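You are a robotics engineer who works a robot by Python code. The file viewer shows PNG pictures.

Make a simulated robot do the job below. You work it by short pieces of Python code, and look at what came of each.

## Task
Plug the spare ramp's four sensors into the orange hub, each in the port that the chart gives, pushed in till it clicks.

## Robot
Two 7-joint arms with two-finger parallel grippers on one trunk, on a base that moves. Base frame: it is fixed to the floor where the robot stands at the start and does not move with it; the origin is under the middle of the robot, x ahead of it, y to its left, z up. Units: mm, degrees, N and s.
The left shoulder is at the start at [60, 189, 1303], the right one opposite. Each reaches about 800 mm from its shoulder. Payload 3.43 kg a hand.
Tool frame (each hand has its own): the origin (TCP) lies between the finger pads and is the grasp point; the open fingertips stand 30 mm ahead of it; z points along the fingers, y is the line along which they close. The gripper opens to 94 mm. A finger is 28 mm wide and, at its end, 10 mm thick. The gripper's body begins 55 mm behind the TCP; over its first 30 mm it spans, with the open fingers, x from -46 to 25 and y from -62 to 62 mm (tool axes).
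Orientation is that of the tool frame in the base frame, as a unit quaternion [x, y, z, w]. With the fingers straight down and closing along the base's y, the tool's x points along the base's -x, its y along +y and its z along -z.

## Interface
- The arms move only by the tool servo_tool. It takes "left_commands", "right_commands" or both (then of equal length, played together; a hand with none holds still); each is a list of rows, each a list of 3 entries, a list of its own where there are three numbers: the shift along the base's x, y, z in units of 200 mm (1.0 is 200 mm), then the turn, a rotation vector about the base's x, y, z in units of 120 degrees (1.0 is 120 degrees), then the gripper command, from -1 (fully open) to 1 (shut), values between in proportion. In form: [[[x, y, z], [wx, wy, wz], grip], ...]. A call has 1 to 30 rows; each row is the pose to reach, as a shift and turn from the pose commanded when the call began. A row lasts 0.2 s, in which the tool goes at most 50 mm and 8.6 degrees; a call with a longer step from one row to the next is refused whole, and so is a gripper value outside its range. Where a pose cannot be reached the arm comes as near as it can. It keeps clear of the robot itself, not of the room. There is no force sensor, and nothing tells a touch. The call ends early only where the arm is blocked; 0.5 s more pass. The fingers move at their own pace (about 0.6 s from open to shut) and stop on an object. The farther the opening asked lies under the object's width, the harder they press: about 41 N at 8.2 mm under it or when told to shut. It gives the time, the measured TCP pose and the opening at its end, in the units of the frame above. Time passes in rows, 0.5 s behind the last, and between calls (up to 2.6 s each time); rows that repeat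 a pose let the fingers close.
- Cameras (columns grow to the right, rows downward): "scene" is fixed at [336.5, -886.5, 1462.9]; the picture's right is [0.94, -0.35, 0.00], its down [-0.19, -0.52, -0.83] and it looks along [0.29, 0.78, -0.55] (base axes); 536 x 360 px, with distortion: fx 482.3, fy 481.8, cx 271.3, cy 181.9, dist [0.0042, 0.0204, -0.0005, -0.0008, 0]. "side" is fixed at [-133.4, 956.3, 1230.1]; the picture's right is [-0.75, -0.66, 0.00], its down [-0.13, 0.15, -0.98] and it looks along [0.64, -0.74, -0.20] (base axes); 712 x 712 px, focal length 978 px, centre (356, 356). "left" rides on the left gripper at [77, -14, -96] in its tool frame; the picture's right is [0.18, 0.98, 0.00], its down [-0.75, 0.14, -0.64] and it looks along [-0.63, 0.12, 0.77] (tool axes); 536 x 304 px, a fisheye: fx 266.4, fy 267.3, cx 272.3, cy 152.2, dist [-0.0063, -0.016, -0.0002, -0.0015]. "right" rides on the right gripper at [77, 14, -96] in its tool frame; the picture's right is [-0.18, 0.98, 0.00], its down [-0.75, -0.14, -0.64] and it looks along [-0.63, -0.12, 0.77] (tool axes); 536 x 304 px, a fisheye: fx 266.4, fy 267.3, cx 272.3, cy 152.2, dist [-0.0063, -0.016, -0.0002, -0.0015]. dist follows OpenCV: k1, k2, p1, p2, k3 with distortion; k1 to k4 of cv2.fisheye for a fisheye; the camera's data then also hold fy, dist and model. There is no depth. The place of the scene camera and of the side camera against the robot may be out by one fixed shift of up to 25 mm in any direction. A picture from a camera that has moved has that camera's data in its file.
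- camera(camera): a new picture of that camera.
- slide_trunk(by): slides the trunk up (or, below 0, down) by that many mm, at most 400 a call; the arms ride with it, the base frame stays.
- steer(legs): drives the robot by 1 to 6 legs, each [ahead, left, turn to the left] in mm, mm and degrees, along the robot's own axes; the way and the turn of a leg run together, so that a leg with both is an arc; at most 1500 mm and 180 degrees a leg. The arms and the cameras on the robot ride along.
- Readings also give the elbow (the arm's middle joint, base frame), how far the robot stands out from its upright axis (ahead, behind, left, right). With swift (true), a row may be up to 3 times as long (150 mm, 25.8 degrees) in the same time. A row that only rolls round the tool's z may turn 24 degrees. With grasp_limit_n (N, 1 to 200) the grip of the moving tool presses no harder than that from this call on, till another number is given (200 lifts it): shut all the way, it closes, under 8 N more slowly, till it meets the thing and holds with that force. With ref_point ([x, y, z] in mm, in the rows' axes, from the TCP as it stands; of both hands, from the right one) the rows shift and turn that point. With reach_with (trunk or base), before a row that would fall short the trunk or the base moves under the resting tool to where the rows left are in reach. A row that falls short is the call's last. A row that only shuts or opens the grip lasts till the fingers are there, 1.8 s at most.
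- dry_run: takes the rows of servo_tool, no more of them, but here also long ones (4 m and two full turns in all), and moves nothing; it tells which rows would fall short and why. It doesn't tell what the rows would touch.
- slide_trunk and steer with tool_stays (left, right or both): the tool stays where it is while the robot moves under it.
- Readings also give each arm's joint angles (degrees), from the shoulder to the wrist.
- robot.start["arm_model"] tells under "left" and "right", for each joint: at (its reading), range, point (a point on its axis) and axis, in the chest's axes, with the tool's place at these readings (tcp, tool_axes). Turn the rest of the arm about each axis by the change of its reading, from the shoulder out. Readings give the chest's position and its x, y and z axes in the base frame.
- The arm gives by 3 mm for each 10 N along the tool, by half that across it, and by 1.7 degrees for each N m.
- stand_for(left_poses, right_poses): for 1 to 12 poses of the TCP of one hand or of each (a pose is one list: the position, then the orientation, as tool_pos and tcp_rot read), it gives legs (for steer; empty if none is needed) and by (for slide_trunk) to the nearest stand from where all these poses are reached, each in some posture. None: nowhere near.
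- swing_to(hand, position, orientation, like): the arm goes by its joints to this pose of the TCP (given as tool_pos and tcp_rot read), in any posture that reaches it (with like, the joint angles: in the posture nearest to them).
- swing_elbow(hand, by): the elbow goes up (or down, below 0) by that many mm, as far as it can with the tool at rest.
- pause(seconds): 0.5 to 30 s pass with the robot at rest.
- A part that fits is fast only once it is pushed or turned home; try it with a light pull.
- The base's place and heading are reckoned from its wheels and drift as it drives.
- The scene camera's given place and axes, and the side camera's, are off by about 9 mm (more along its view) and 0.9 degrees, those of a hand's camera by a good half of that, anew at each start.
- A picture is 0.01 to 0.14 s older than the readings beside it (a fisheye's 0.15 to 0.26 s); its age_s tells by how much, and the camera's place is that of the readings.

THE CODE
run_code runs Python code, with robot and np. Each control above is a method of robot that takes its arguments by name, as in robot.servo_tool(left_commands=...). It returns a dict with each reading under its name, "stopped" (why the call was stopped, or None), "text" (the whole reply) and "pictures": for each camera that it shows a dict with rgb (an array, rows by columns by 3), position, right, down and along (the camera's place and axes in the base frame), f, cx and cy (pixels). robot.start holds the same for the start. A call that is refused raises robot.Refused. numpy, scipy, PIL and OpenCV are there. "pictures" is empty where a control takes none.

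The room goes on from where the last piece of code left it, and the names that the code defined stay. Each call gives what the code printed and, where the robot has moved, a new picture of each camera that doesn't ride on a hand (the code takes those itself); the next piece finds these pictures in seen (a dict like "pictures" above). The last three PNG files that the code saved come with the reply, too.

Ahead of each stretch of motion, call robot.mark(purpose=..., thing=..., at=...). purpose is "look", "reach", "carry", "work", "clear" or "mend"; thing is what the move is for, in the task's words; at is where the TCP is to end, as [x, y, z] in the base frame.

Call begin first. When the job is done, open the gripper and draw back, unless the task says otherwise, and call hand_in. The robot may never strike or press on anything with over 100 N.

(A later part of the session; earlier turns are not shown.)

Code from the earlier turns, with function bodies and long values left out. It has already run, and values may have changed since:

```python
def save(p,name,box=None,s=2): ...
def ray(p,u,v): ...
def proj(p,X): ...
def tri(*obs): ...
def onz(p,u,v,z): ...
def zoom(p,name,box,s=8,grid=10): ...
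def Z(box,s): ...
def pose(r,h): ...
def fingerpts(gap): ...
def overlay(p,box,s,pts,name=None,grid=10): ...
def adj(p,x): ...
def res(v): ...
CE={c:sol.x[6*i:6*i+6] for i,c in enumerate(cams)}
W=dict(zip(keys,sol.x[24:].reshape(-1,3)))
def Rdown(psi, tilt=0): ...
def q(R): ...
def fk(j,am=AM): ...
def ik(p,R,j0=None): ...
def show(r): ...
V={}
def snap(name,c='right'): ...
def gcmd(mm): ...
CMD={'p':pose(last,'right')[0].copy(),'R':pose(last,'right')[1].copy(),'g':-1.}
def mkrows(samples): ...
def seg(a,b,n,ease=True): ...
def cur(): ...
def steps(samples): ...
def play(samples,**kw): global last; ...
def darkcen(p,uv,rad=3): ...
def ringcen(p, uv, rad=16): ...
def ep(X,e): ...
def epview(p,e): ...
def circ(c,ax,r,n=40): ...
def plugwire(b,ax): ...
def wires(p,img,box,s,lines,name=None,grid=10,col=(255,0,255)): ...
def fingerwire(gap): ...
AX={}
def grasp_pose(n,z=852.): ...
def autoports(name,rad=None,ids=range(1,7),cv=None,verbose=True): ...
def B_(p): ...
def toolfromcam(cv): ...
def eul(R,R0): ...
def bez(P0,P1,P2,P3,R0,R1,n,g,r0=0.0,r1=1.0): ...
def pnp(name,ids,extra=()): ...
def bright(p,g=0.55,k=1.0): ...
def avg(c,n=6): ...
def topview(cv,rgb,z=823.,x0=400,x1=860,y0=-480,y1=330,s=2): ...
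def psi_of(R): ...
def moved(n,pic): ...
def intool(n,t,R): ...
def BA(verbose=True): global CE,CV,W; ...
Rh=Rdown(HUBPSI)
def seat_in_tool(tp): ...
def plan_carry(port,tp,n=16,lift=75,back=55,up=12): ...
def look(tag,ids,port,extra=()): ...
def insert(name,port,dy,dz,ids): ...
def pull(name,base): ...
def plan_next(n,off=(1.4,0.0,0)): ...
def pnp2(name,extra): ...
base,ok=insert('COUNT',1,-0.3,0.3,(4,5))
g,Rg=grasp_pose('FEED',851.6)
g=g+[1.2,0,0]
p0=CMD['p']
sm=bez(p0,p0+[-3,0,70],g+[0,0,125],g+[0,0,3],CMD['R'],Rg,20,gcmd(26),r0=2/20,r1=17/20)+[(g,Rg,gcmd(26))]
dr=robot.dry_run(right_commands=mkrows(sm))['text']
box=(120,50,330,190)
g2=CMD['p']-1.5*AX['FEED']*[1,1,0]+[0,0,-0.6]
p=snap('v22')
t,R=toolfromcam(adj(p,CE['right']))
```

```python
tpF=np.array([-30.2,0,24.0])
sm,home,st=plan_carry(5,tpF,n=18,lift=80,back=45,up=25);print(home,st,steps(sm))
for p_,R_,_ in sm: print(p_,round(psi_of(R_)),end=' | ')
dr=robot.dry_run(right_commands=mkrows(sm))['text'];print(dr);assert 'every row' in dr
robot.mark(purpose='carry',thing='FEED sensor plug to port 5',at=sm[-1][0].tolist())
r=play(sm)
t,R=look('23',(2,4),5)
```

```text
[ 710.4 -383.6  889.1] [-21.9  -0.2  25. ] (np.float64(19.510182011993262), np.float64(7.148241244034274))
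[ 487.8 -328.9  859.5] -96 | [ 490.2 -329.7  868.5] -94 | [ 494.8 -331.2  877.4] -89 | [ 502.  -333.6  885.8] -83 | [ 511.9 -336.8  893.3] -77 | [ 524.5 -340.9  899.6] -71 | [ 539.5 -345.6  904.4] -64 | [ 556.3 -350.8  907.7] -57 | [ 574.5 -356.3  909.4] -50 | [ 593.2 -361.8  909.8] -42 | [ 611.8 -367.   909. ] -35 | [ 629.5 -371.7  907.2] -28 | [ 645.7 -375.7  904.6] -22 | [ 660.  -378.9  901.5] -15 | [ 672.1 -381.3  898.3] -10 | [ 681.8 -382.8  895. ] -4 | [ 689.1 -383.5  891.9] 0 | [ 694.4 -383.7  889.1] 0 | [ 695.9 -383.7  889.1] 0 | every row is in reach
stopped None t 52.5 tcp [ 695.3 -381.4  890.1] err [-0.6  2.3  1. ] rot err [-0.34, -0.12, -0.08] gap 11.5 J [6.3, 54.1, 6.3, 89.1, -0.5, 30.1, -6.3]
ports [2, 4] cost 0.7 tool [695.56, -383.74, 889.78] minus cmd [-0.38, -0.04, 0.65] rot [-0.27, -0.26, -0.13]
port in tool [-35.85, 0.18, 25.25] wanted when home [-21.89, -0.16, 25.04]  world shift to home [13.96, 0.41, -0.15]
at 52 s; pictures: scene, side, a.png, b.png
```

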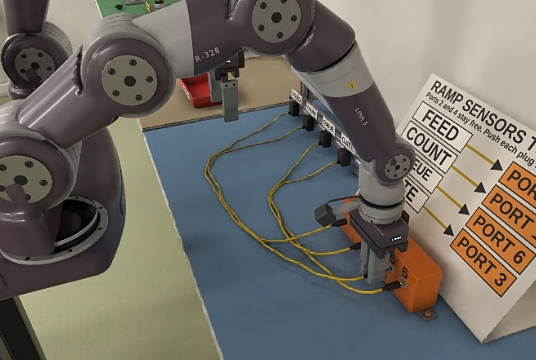

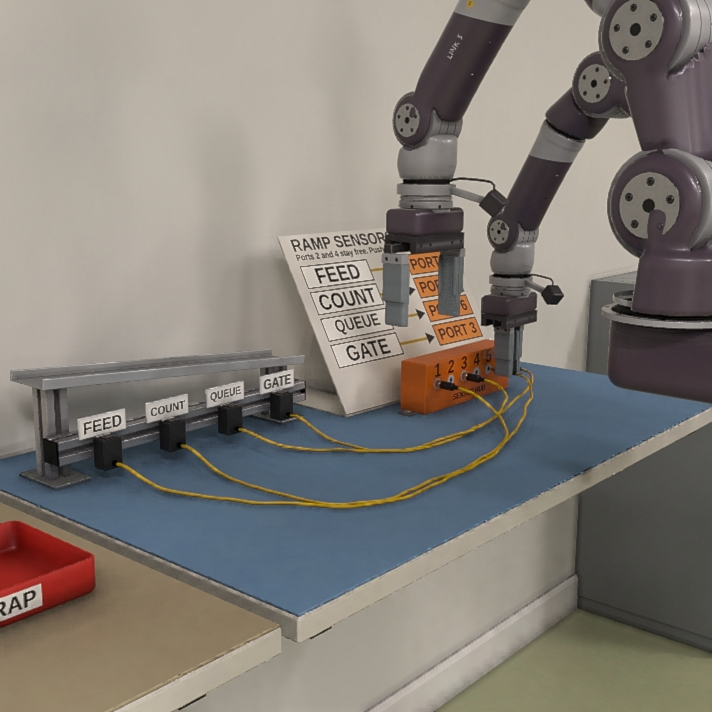

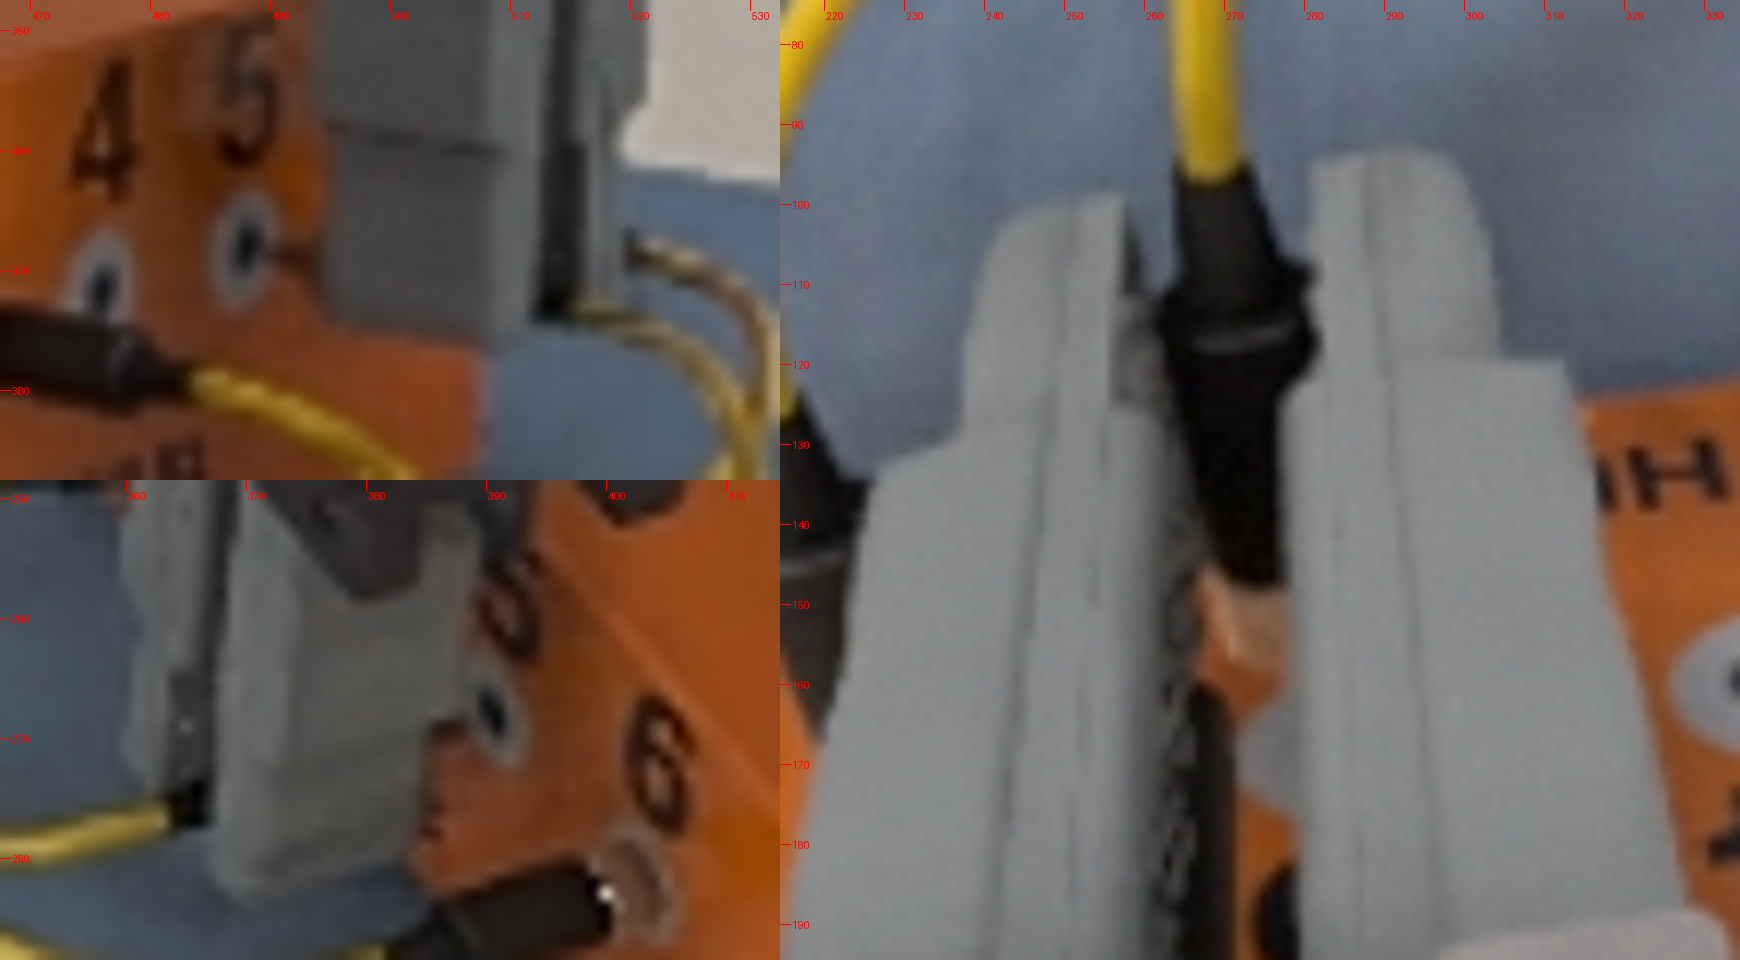

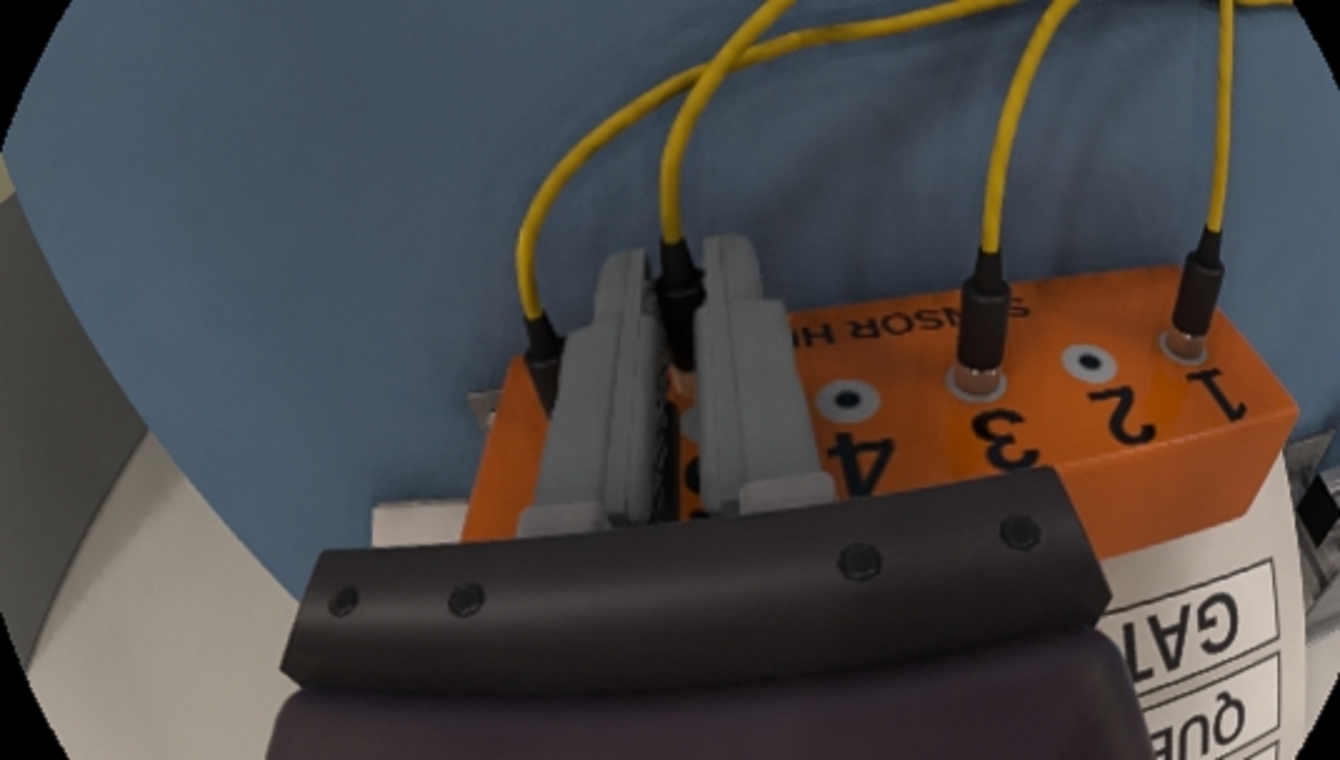

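```python
base,ok=insert('FEED',5,0.3,0.1,(2,4))
t,R=look('24',(2,4),5)
```

```text
stopped None t 53.9 tcp [ 707.2 -380.4  891. ] err [-4.7  2.9  1.8] rot err [-0.23, 0.34, -0.19] gap 11.5 J [6.1, 56.7, 5.0, 84.9, -0.5, 33.7, -6.1]
ports [2, 4] cost 3.3 tool [705.4, -383.1, 890.12] minus cmd [-6.54, 0.18, 0.89] rot [-0.22, 0.58, -0.12]
left to home 4.49
stopped None t 54.6 tcp [ 709.3 -383.8  889.8] err [-11.6  -0.6   0.6] rot err [-0.12, 1.03, -0.08] gap 11.5 J [6.0, 57.9, 4.4, 83.1, -0.4, 35.7, -6.1]
ports [2, 4] cost 0.7 tool [709.74, -383.25, 890.41] minus cmd [-11.2, -0.04, 1.18] rot [-0.14, 1.11, -0.07]
port in tool [-22.28, -0.31, 25.29] wanted when home [-21.89, -0.16, 25.04]  world shift to home [0.39, -0.15, -0.26]
at 55 s; pictures: scene, side, a.png, b.png
```

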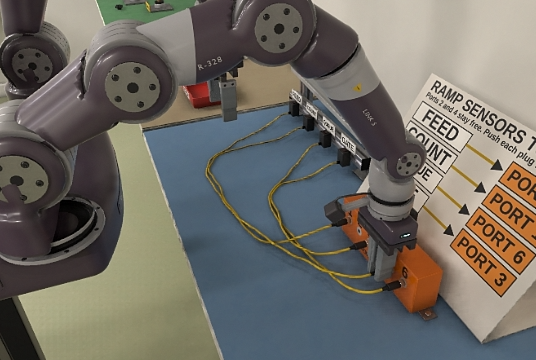

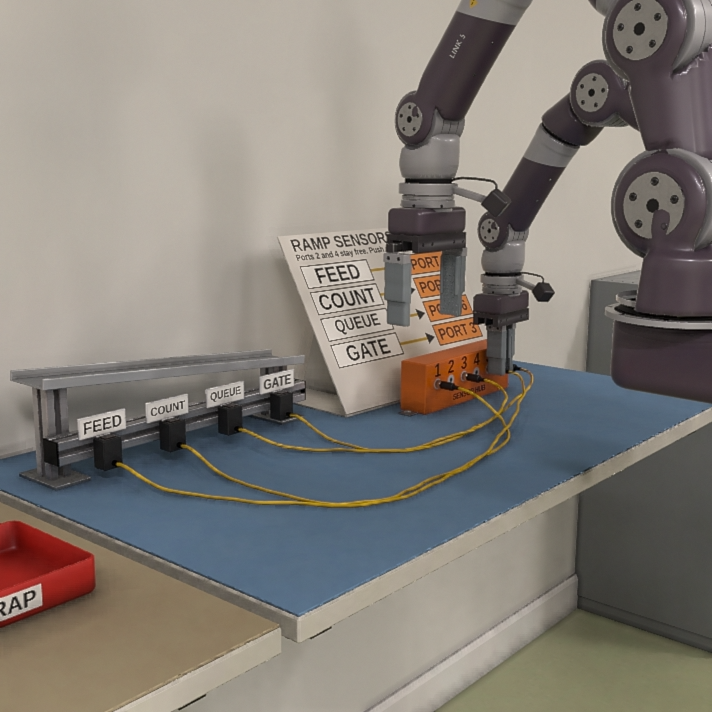

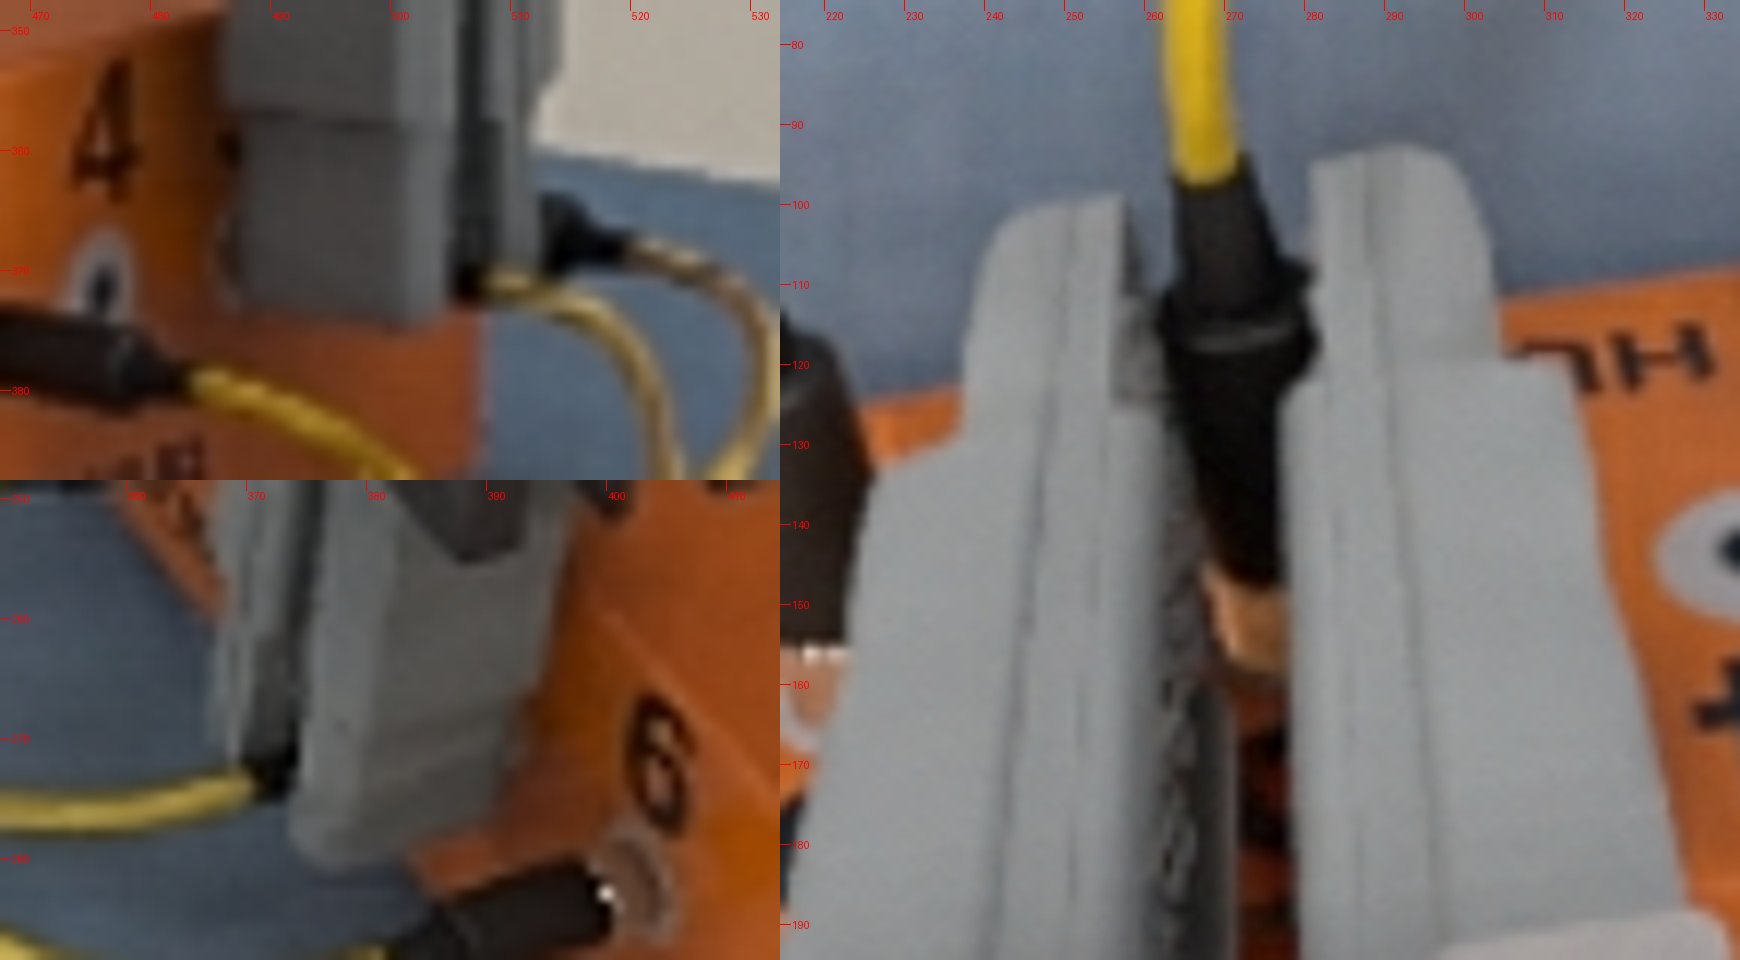

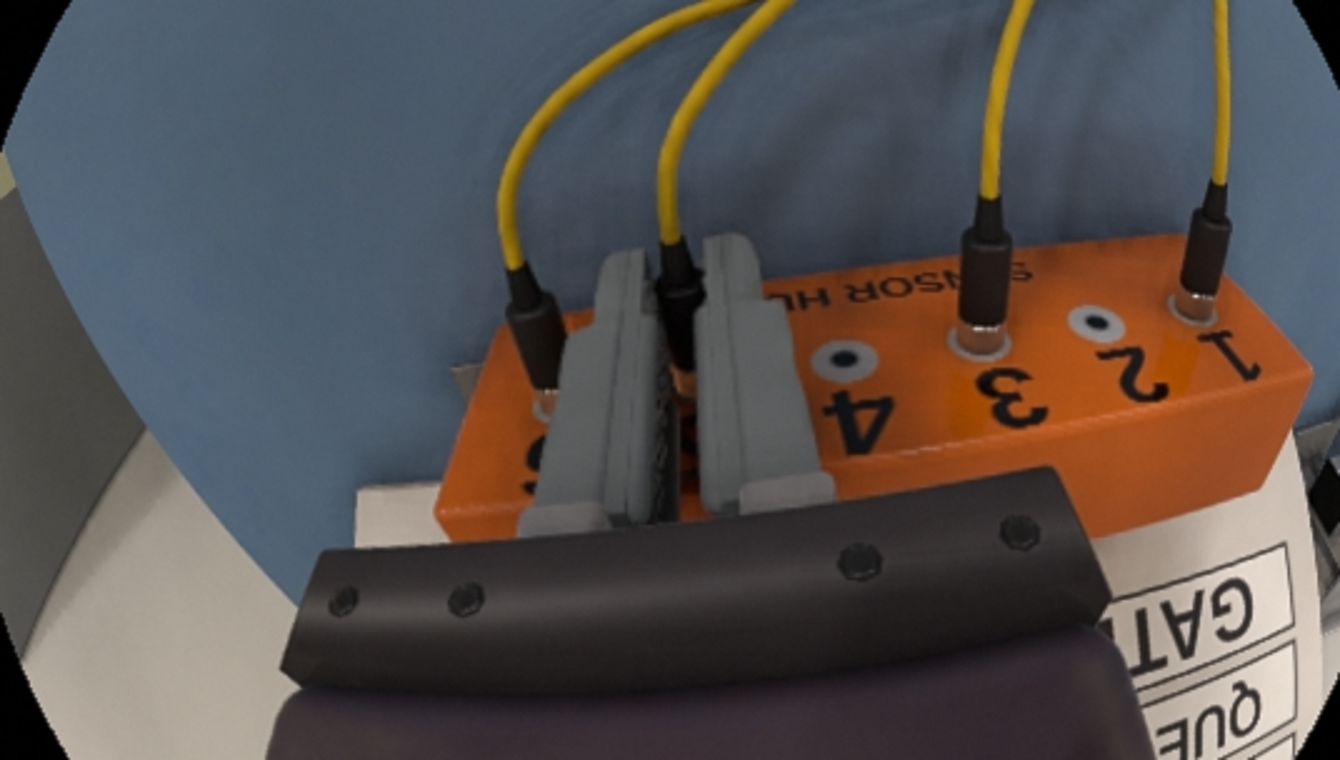

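```python
r=pull('FEED',base)
t,R=look('25',(2,4),5)
```

```text
stopped None t 55.5 tcp [ 709.3 -382.5  889.2] err [ 4.1  0.8 -0. ] rot err [-0.11, -0.57, -0.08] gap 11.5 J [6.2, 55.5, 5.7, 86.4, -0.1, 31.6, -6.5]
ports [2, 4] cost 1.3 tool [708.82, -383.34, 889.69] minus cmd [3.58, -0.01, 0.46] rot [-0.09, -0.72, -0.07]
port in tool [-22.4, -0.25, 25.28] wanted when home [-21.89, -0.16, 25.04]  world shift to home [0.51, -0.09, -0.23]
at 56 s; pictures: scene, side, a.png, b.png
```

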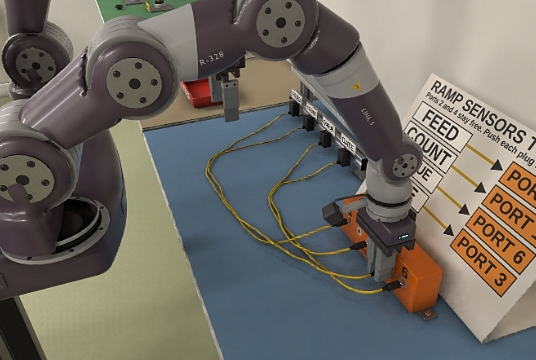

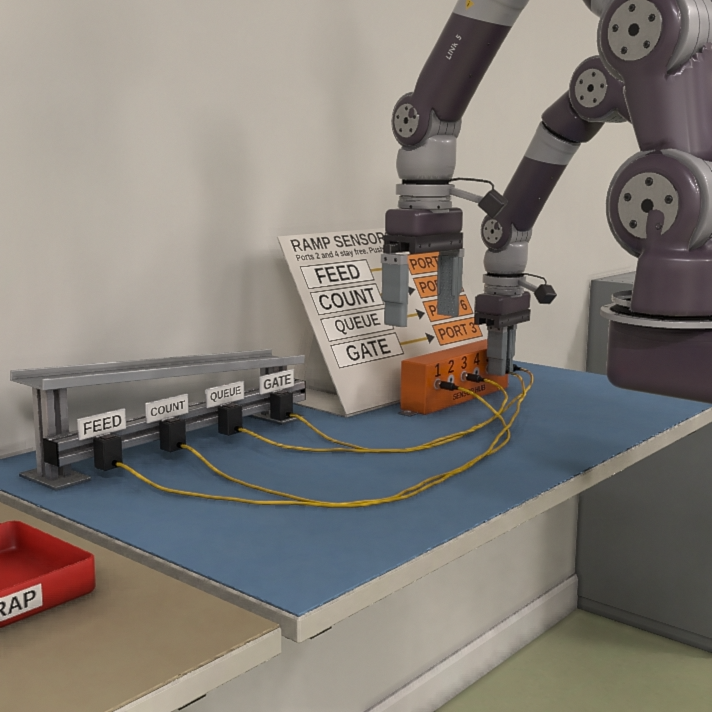

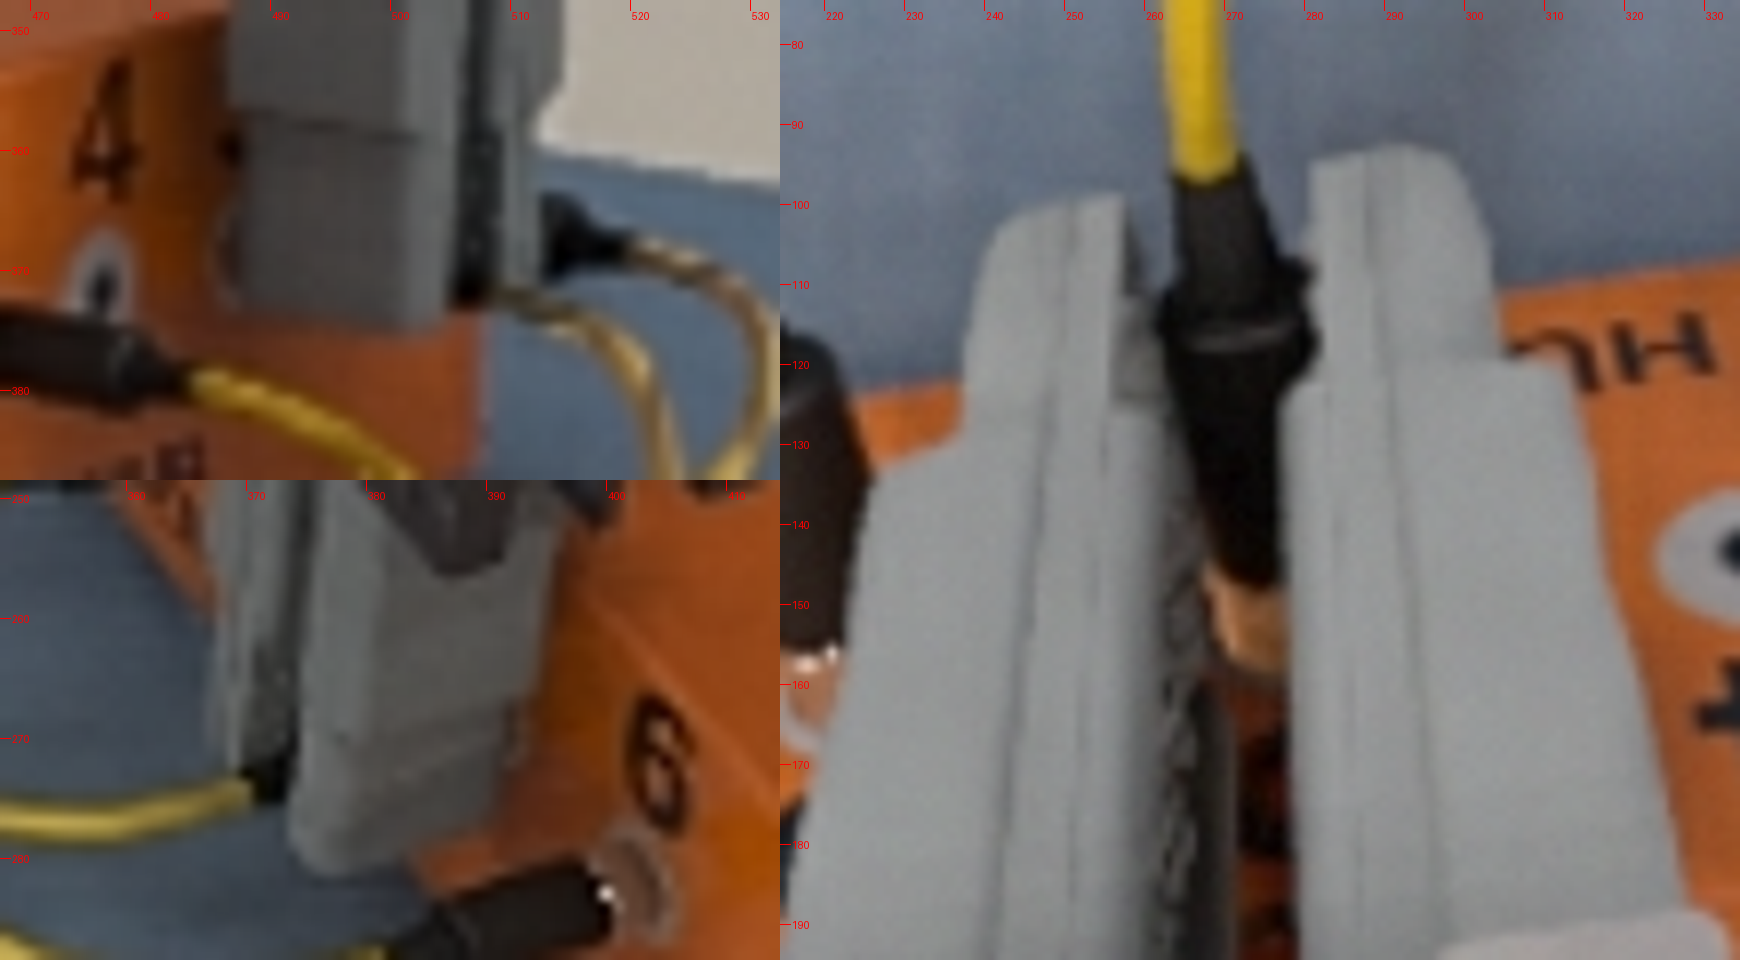

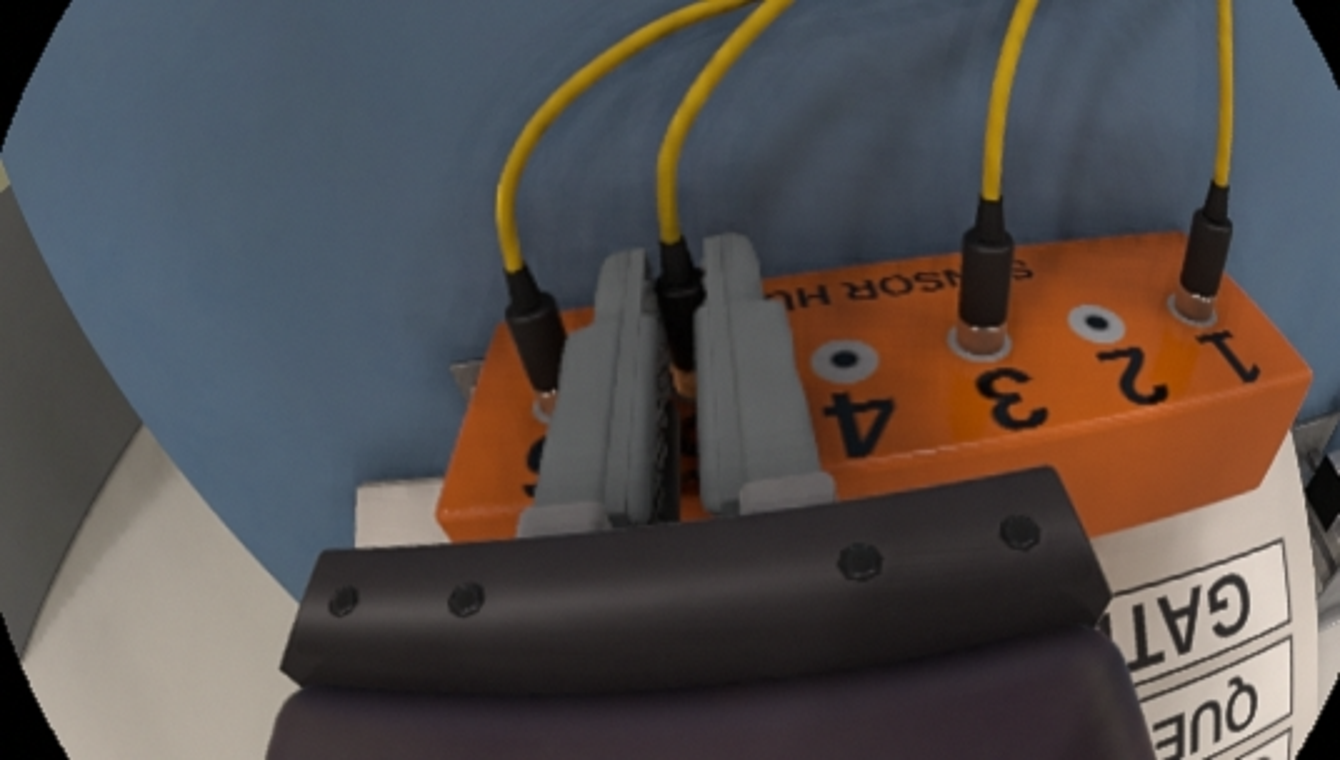

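```python
p0=CMD['p'].copy();end=np.array([610.,-375,990])
sm=bez(p0,p0+[-2,0,60],end+[35,0,-10],end,Rh,Rh,8,[gcmd(25)]*3+[-1.]*5)
for p_,R_,g_ in sm: print(p_,round(g_,2),end=' | ')
robot.mark(purpose='clear',thing='FEED sensor plug',at=end.tolist())
r=play([(p0,CMD['R'],gcmd(25))])
r=play(sm)
p=snap('v26');save(p,'a.png',s=3)
zoom(avg('side'),'b.png',(420,335,545,415),10)
sc=avg('scene');zoom(sc,'c.png',(310,190,450,320),9)
```

```text
[ 703.3 -383.1  905.1] 0.47 | [ 697.1 -382.4  923.6] 0.47 | [ 685.7 -381.   942. ] 0.47 | [ 670.  -379.2  958.4] -1.0 | [ 652.1 -377.4  971.4] -1.0 | [ 634.7 -376.   980.7] -1.0 | [ 620.2 -375.2  986.7] -1.0 | [ 610. -375.  990.] -1.0 | stopped None t 56.4 tcp [ 705.7 -382.2  888.8] err [ 0.5  1.1 -0.4] rot err [0.12, -0.23, -0.08] gap 25.5 J [6.3, 55.5, 5.8, 86.5, 0.1, 31.9, -6.8]
stopped None t 58.3 tcp [ 608.9 -374.3  991. ] err [-1.1  0.7  1. ] rot err [0.23, -0.23, -0.08] gap 93.8 J [6.8, 28.4, 9.4, 112.4, 0.4, 29.6, -7.6]
at 58 s; pictures: scene, side, a.png, b.png, c.png
```

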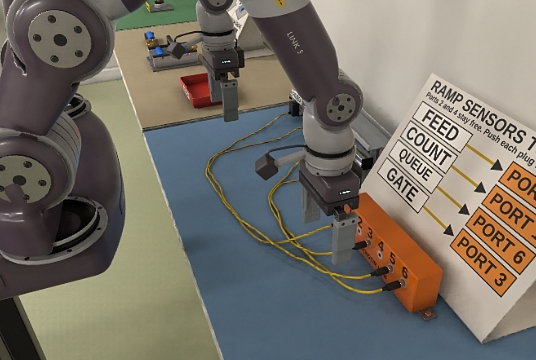

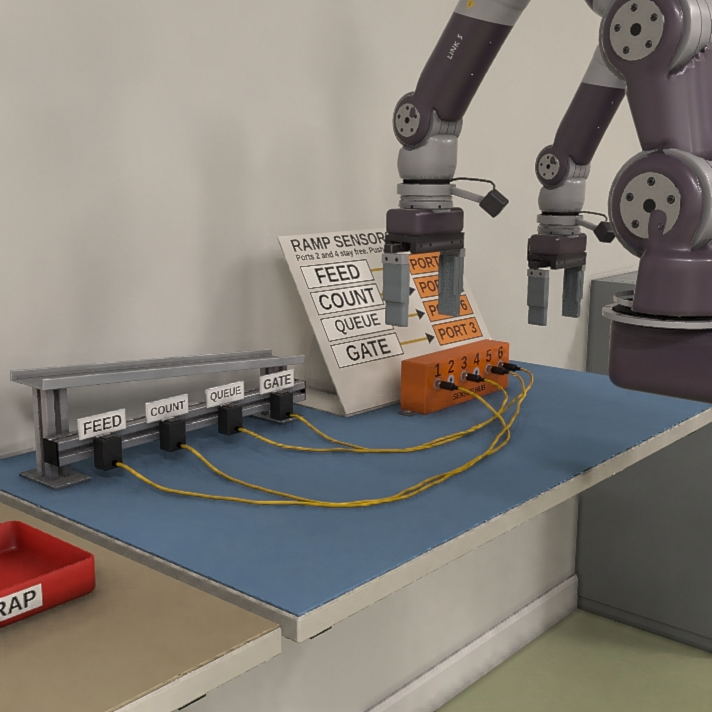

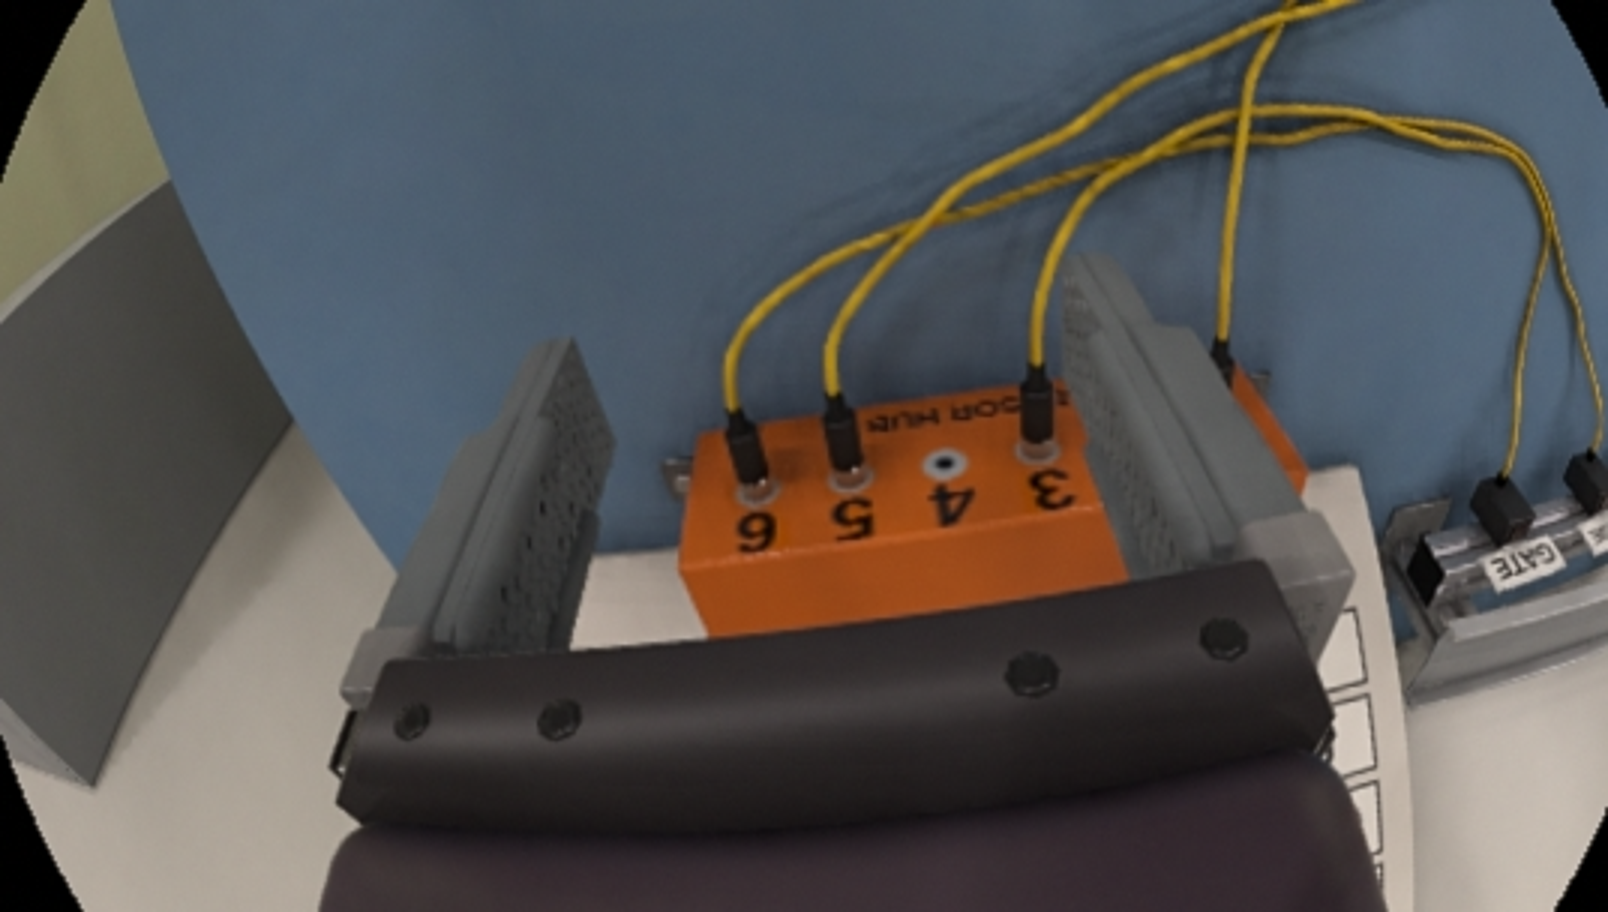

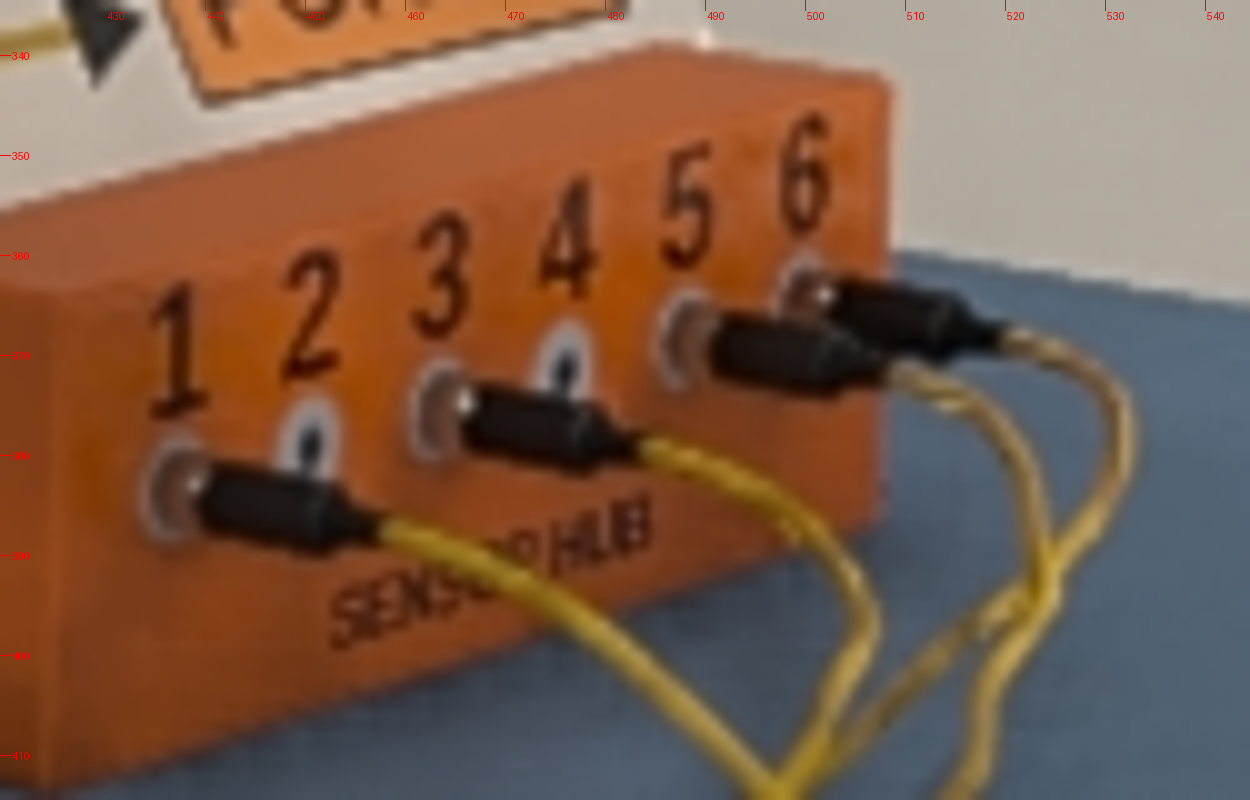

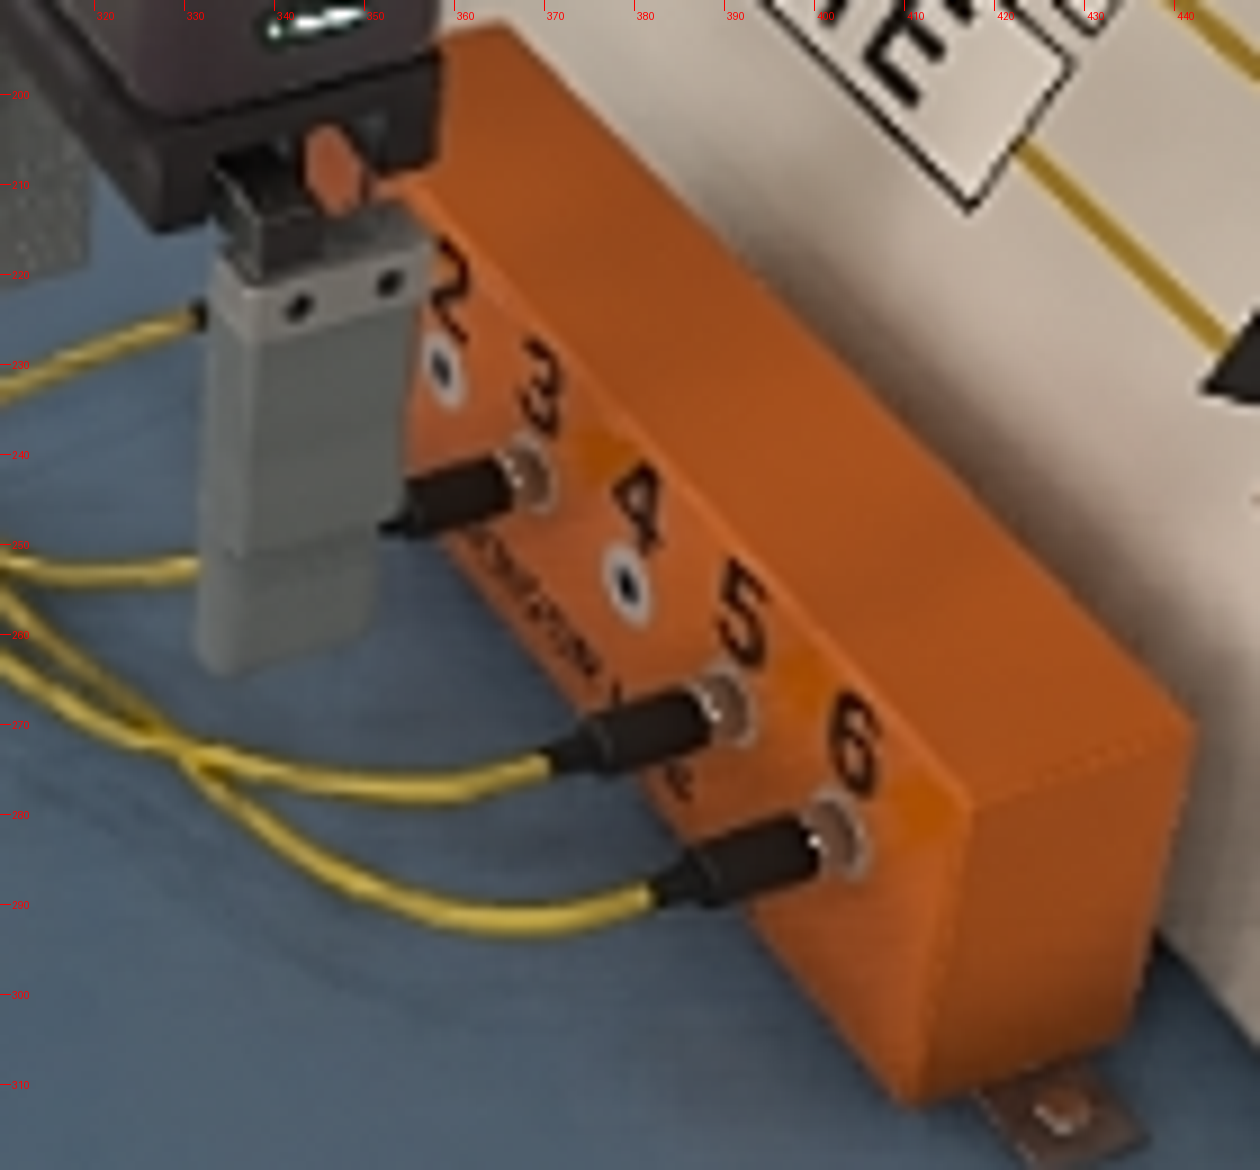

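Request:
hand_in()

```text
Handed in.
```

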